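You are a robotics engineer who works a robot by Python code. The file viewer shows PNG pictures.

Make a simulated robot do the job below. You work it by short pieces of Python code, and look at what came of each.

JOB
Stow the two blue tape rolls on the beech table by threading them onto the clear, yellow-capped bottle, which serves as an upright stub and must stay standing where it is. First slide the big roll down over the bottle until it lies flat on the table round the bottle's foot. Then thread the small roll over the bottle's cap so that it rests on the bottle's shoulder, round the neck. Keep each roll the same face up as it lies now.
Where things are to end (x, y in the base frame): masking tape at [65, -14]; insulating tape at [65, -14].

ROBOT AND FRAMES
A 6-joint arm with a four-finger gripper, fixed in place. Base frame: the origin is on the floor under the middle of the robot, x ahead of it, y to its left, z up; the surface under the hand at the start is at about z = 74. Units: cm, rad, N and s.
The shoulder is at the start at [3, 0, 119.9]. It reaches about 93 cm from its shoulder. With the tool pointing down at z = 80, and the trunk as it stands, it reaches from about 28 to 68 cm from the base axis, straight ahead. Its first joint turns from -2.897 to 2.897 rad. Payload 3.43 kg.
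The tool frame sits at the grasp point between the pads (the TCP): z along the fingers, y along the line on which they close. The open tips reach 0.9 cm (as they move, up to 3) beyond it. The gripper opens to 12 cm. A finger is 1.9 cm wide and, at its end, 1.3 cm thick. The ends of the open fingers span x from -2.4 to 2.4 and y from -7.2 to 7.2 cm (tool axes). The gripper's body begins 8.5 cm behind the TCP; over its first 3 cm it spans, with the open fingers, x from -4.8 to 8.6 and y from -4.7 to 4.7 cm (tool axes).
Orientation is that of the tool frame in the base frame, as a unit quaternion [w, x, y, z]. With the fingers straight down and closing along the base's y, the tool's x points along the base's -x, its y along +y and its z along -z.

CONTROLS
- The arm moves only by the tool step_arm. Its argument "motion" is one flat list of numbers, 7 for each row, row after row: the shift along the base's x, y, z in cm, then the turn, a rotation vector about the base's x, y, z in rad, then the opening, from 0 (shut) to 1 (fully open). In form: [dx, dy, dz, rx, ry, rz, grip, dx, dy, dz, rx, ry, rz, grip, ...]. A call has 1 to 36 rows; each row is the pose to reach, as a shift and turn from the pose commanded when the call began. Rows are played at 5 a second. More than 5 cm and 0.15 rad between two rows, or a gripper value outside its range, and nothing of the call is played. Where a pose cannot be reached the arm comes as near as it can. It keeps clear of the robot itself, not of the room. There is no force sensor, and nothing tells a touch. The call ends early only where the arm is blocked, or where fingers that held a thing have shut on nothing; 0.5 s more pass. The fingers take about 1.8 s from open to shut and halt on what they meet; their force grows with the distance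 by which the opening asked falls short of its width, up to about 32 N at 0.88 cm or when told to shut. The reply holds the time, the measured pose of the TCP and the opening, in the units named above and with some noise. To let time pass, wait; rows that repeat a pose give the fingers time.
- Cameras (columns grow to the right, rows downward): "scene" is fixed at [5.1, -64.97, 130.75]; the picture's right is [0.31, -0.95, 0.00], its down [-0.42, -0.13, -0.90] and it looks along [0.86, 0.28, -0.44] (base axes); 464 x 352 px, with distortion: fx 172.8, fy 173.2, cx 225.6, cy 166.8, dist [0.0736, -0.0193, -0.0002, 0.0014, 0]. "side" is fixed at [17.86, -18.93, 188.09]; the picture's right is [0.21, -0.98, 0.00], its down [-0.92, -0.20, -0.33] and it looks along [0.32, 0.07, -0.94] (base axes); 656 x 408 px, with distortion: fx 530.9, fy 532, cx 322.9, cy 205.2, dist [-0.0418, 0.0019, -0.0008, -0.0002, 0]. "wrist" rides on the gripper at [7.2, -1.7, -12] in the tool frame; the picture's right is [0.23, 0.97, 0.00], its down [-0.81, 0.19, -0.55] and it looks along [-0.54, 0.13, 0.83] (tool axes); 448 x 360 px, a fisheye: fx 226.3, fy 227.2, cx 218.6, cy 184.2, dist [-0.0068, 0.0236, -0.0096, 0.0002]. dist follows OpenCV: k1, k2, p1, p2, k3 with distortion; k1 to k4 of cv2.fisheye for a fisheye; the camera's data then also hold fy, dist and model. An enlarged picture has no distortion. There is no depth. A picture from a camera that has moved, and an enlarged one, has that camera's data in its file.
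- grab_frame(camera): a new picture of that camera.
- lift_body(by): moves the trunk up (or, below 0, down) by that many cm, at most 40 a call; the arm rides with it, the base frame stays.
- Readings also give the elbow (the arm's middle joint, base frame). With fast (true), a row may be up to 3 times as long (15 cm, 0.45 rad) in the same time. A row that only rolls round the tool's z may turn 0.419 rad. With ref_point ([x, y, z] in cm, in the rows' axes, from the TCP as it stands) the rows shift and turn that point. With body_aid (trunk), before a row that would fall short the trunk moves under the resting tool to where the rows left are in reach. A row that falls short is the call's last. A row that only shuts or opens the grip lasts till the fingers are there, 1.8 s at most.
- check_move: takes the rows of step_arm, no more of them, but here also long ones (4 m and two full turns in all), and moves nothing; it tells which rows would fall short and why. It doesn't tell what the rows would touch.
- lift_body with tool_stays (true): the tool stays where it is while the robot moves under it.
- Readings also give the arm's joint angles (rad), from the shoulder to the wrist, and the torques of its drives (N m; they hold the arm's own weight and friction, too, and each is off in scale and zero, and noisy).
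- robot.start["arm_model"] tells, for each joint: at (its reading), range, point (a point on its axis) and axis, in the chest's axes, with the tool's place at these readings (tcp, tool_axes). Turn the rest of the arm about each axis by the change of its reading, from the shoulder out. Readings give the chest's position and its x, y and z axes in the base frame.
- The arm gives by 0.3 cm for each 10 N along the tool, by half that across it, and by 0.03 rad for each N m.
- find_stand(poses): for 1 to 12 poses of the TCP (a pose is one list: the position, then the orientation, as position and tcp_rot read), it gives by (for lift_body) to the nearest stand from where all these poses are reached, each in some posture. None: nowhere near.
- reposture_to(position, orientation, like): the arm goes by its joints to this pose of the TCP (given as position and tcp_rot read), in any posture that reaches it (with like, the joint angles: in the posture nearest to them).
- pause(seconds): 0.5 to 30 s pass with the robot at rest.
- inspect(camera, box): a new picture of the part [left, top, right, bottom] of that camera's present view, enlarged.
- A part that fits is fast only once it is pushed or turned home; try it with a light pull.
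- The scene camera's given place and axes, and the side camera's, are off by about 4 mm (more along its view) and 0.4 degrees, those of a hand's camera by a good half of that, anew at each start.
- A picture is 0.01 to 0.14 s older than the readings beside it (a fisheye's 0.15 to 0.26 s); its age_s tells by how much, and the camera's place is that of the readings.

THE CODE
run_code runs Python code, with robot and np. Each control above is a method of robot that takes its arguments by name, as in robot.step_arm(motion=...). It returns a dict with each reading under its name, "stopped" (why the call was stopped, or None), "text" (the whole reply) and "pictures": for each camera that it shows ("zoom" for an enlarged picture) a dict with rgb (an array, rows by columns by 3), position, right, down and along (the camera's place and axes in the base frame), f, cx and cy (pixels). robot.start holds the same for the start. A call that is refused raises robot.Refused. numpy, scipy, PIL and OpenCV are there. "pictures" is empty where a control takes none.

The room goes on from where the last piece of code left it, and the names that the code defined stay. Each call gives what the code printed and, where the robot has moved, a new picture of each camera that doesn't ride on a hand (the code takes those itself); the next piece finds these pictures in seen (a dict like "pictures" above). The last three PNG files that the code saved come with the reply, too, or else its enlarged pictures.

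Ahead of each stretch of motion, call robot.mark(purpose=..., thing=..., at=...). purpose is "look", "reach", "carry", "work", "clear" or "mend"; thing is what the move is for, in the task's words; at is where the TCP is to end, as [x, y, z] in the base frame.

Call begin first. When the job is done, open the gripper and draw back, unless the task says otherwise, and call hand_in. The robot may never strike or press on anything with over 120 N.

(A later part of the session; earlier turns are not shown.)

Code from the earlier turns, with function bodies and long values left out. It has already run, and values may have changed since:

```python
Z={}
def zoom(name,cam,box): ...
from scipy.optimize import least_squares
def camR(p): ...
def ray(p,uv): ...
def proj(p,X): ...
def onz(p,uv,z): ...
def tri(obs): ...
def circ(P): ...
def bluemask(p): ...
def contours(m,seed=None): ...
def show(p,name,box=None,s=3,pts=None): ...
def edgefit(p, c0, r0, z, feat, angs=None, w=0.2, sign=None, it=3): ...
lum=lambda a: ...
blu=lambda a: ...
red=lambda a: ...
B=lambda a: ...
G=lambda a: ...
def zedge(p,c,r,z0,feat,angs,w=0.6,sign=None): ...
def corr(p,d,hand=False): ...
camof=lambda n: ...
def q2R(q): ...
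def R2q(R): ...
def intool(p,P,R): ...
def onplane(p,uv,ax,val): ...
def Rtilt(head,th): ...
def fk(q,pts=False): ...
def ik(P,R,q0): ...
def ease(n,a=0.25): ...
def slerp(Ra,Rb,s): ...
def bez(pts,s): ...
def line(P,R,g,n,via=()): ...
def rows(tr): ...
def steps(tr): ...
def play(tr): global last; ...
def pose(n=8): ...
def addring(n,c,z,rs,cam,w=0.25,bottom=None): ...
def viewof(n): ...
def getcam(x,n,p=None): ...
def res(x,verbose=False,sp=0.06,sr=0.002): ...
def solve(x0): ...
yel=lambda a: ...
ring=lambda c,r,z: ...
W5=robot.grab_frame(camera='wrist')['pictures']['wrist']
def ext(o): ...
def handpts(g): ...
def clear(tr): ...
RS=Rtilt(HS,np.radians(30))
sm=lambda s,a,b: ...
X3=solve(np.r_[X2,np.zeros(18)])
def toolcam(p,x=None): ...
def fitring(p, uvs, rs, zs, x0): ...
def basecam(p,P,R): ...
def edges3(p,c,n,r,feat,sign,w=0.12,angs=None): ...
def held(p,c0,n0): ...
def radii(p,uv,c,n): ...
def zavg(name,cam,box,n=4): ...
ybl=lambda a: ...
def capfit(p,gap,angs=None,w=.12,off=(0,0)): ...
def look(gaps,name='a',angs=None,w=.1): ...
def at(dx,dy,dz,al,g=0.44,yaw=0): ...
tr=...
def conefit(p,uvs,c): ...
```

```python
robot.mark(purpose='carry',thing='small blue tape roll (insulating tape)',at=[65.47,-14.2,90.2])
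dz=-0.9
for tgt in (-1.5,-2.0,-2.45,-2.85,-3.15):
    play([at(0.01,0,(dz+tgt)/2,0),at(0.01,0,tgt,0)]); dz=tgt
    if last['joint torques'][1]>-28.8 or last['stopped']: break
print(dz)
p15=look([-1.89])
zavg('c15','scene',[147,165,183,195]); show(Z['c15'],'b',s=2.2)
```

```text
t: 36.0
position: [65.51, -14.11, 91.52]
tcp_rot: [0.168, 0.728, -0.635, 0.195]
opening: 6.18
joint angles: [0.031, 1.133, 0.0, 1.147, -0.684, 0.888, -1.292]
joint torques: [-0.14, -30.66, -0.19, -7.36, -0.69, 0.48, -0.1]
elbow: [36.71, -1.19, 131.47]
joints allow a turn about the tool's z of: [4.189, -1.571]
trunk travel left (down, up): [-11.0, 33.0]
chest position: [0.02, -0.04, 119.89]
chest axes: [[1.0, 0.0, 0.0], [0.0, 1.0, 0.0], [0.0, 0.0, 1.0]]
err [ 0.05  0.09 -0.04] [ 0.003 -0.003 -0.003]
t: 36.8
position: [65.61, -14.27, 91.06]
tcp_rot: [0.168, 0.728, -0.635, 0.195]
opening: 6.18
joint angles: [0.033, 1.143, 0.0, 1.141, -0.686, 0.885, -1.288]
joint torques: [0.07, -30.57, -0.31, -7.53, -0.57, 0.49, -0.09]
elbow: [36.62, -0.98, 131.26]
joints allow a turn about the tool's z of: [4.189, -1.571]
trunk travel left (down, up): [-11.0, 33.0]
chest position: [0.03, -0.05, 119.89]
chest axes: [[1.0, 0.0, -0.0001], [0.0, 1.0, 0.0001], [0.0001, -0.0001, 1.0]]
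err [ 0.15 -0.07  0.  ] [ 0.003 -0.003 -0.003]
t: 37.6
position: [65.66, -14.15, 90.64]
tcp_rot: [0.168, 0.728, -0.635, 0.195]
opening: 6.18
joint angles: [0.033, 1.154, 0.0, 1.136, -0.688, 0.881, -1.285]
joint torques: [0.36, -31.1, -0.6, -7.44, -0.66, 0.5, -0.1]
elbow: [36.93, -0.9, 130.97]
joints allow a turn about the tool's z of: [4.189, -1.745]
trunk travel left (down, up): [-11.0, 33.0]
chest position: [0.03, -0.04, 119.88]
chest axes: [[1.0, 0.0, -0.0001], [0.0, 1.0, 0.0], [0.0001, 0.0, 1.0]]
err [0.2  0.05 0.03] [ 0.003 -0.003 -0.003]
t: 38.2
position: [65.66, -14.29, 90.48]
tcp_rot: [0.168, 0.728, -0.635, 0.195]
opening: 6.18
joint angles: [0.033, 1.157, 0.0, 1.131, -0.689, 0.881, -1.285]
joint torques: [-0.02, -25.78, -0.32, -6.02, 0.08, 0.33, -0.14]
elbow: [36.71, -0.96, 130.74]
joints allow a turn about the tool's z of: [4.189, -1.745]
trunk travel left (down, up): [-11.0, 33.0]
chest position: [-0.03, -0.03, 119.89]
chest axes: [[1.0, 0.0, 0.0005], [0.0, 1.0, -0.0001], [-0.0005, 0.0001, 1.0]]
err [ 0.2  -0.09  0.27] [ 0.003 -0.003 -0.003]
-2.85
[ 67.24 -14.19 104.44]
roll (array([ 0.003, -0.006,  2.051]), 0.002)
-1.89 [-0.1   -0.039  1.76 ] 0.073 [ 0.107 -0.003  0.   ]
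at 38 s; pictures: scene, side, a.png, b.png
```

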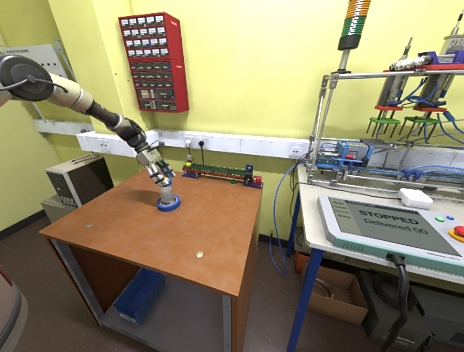

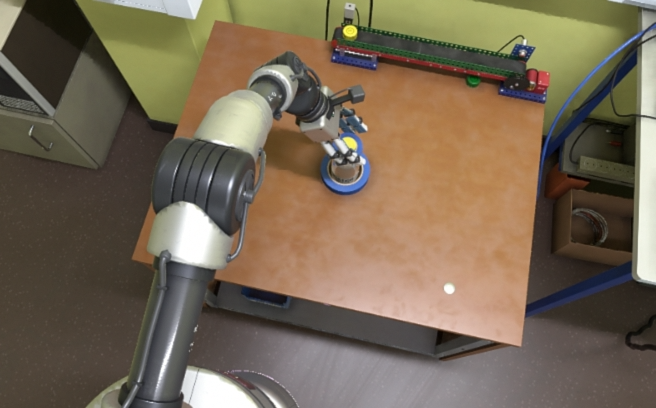

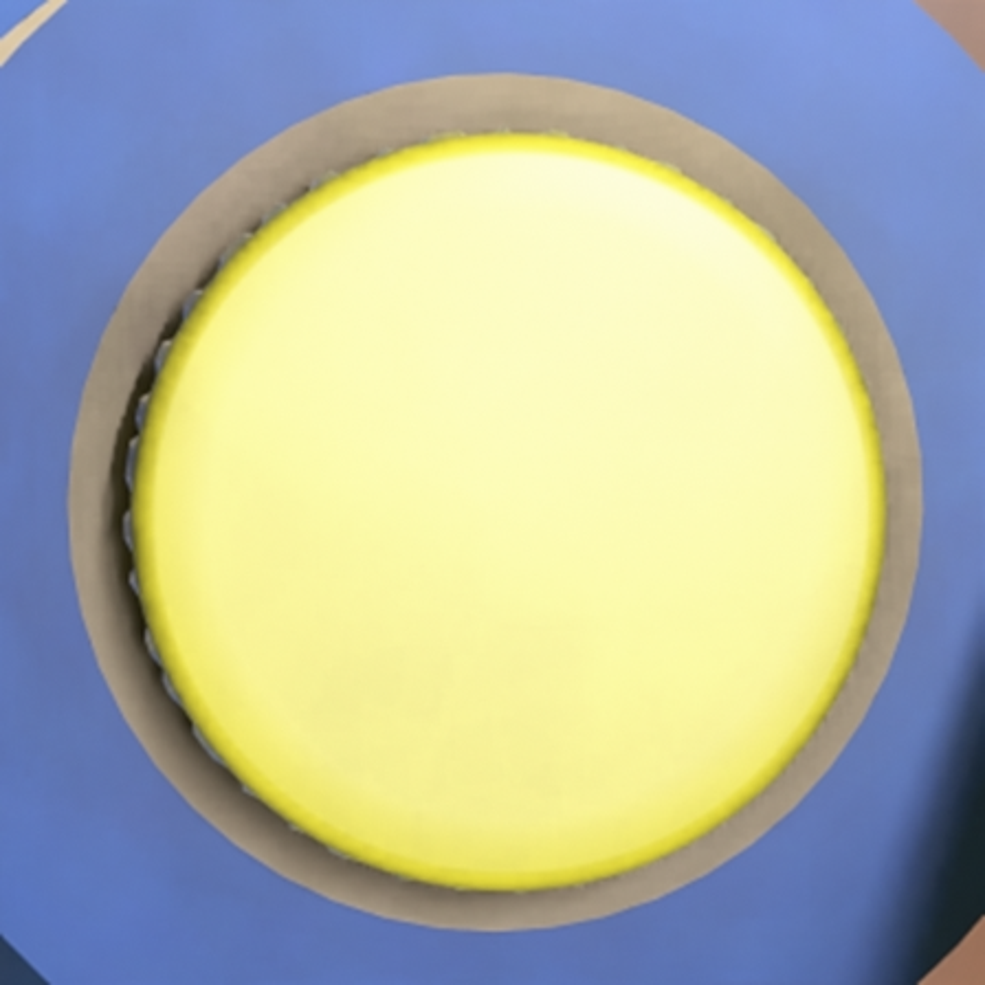

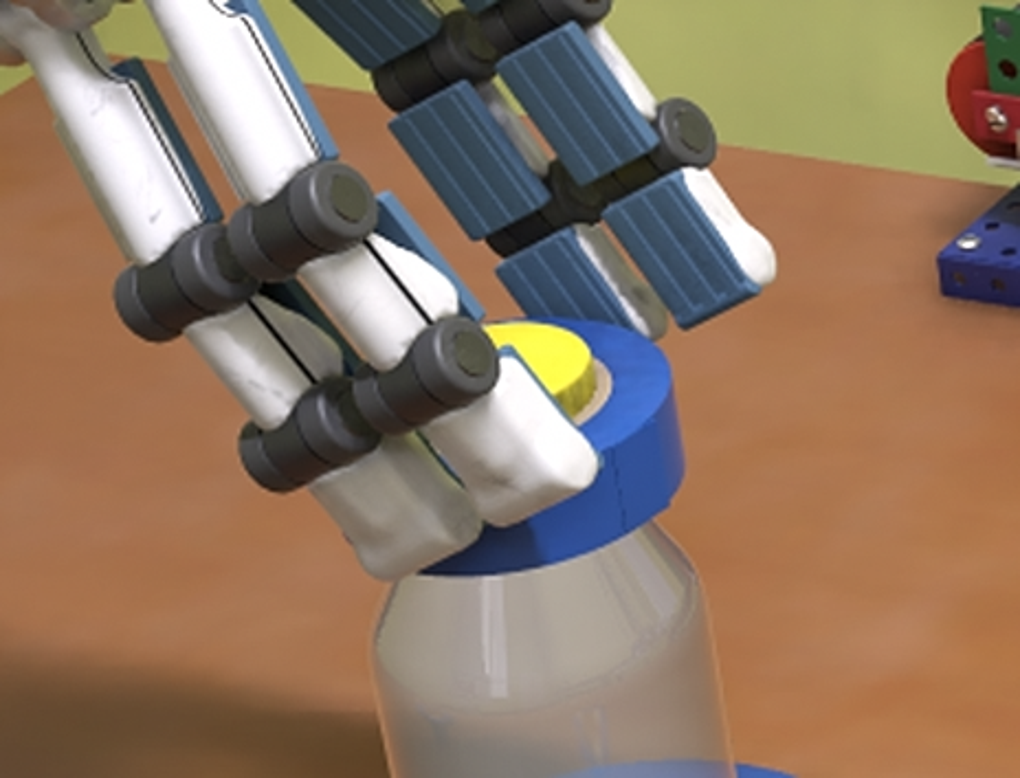

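```python
a=at(0.01,0,-2.64,0); end=a[0]+[-3,5,14]
robot.mark(purpose='clear',thing='small blue tape roll (insulating tape)',at=[float(v) for v in end])
tr=[a,(a[0],RS,0.72)]+[(bez([a[0],a[0]+[0,1.5,8],end],s),RS,0.72+0.28*s) for s in ease(10,0.35)]
print(steps(tr)); play(tr)
zoom('c_end','scene',[140,168,196,218]); zoom('s_end','side',[305,122,385,202])
W9=robot.grab_frame(camera='wrist')['pictures']['wrist']; show(W9,'w9',s=2)
```

```text
(np.float64(2.2584556723858173), 0.0)
t: 41.3
position: [62.68, -9.13, 104.39]
tcp_rot: [0.17, 0.73, -0.632, 0.196]
opening: 11.9
joint angles: [-0.056, 0.834, 0.0, 1.323, -0.623, 1.03, -1.318]
joint torques: [0.5, -27.79, -0.44, -7.48, -0.67, 0.51, -0.09]
elbow: [31.6, 1.34, 140.92]
joints allow a turn about the tool's z of: [4.189, -1.571]
trunk travel left (down, up): [-11.0, 33.0]
chest position: [0.01, -0.04, 119.89]
chest axes: [[1.0, 0.0, 0.0001], [0.0, 1.0, 0.0], [-0.0001, 0.0, 1.0]]
err [ 0.22  0.07 -0.03] [-0.001  0.     0.004]
c_end (354, 464, 3) {'position': array([  5.1 , -64.97, 130.75]), 'right': array([ 0.306, -0.952,  0.   ]), 'down': array([-0.417, -0.134, -0.899]), 'along': array([ 0.856,  0.275, -0.439]), 'f': 1236.4, 'cx': 638.9, 'cy': -8.6, 'age_s': 0.049}
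s_end (412, 656, 3) {'position': array([ 17.86, -18.93, 188.09]), 'right': array([ 0.213, -0.977,  0.   ]), 'down': array([-0.922, -0.201, -0.33 ]), 'along': array([ 0.323,  0.07 , -0.944]), 'f': 2733.9, 'cx': 214.0, 'cy': 427.9, 'age_s': 0.044}
at 41 s; pictures: scene, side, c_end.png, s_end.png, w9.png
```

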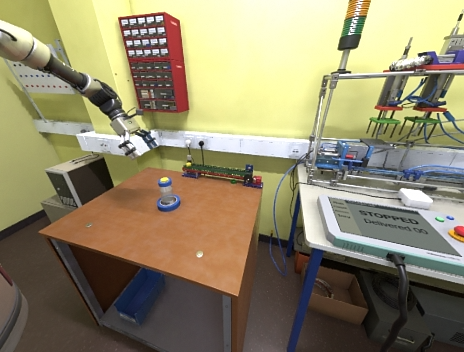

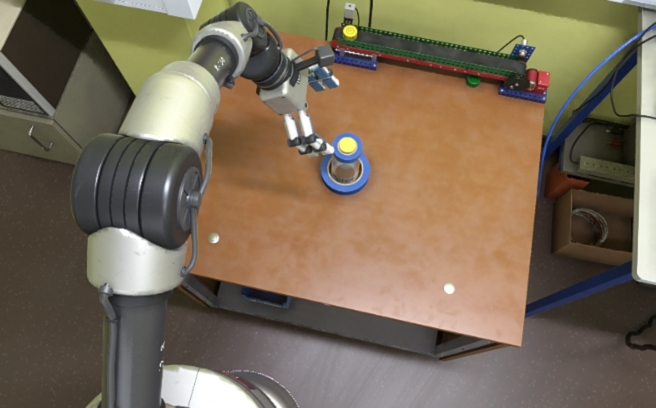

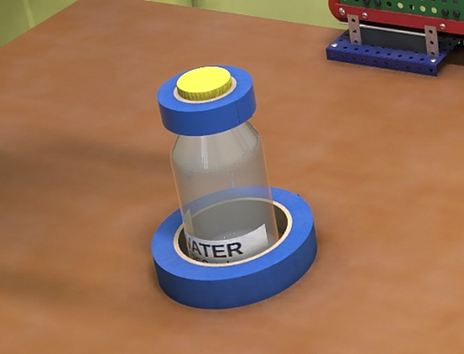

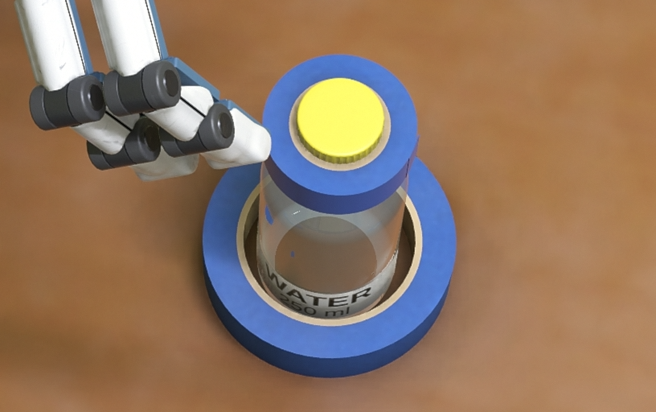

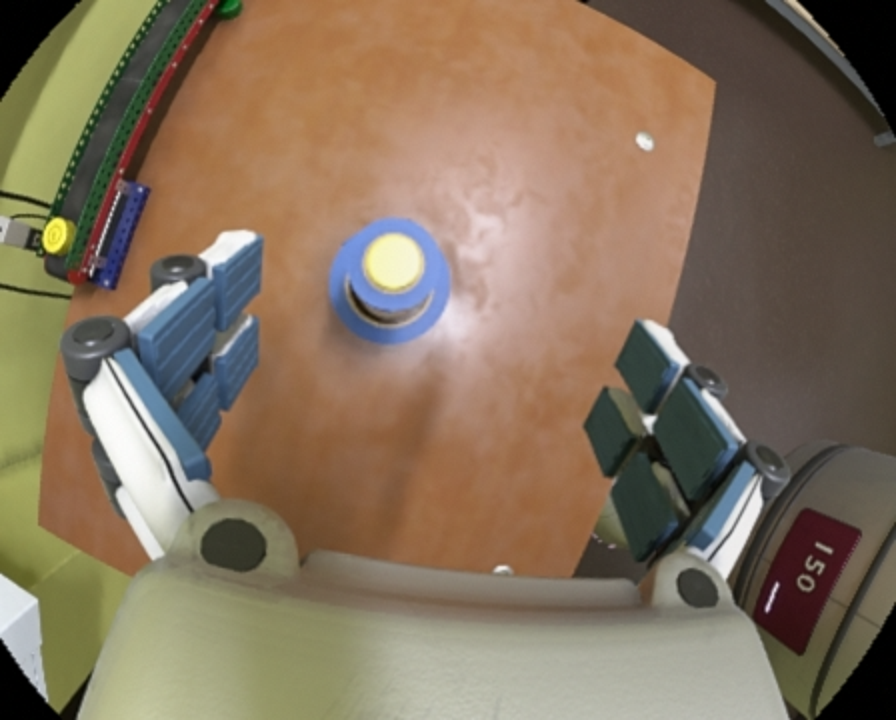

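```python
ps=corr(Z['s_end'],X3[:6]); pc=corr(Z['c_end'],X3[6:12]); c=X3[31:33]
for nm,r,z,f in [('cap',1.737,X3[33],G),('small core',2.052,88.55,red),('big outer',5.63,76.56,B)]:
    print(nm,[edgefit(p,c,r,z,f,sign=-1,w=.2)[:2] for p in (ps,pc)])
print('cap at start',c)
show(pc,'a',(120,40,350,330),3,pts=[(proj(pc,ring(c,r,z)),(255,0,0)) for r,z in [(3.12,88.55),(3.12,86.66),(5.63,76.56),(5.63,74.06)]])
```

```text
cap [(array([ 65.387, -13.722,   1.741]), 0.044), (array([ 65.415, -13.708,   1.757]), 0.03)]
small core [(array([ 65.375, -13.717,   2.053]), 0.005), (array([ 65.456, -13.667,   2.082]), 0.072)]
big outer [(array([ 65.475, -13.768,   5.632]), 0.062), (array([ 65.557, -13.724,   5.655]), 0.054)]
cap at start [ 65.362 -13.729]
at 41 s; pictures: a.png
```

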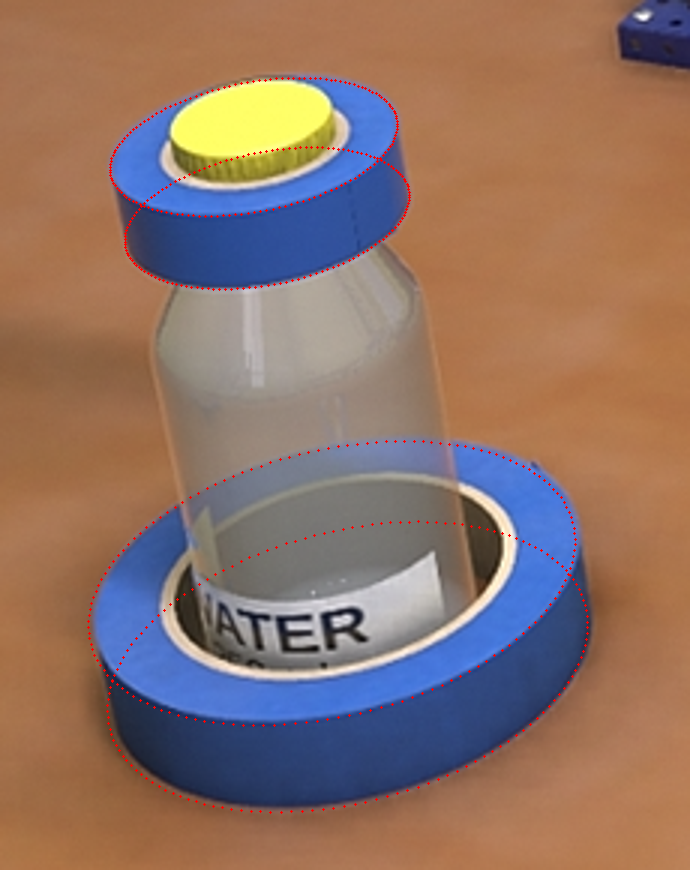

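Request:
hand_in()

```text
Handed in.
```

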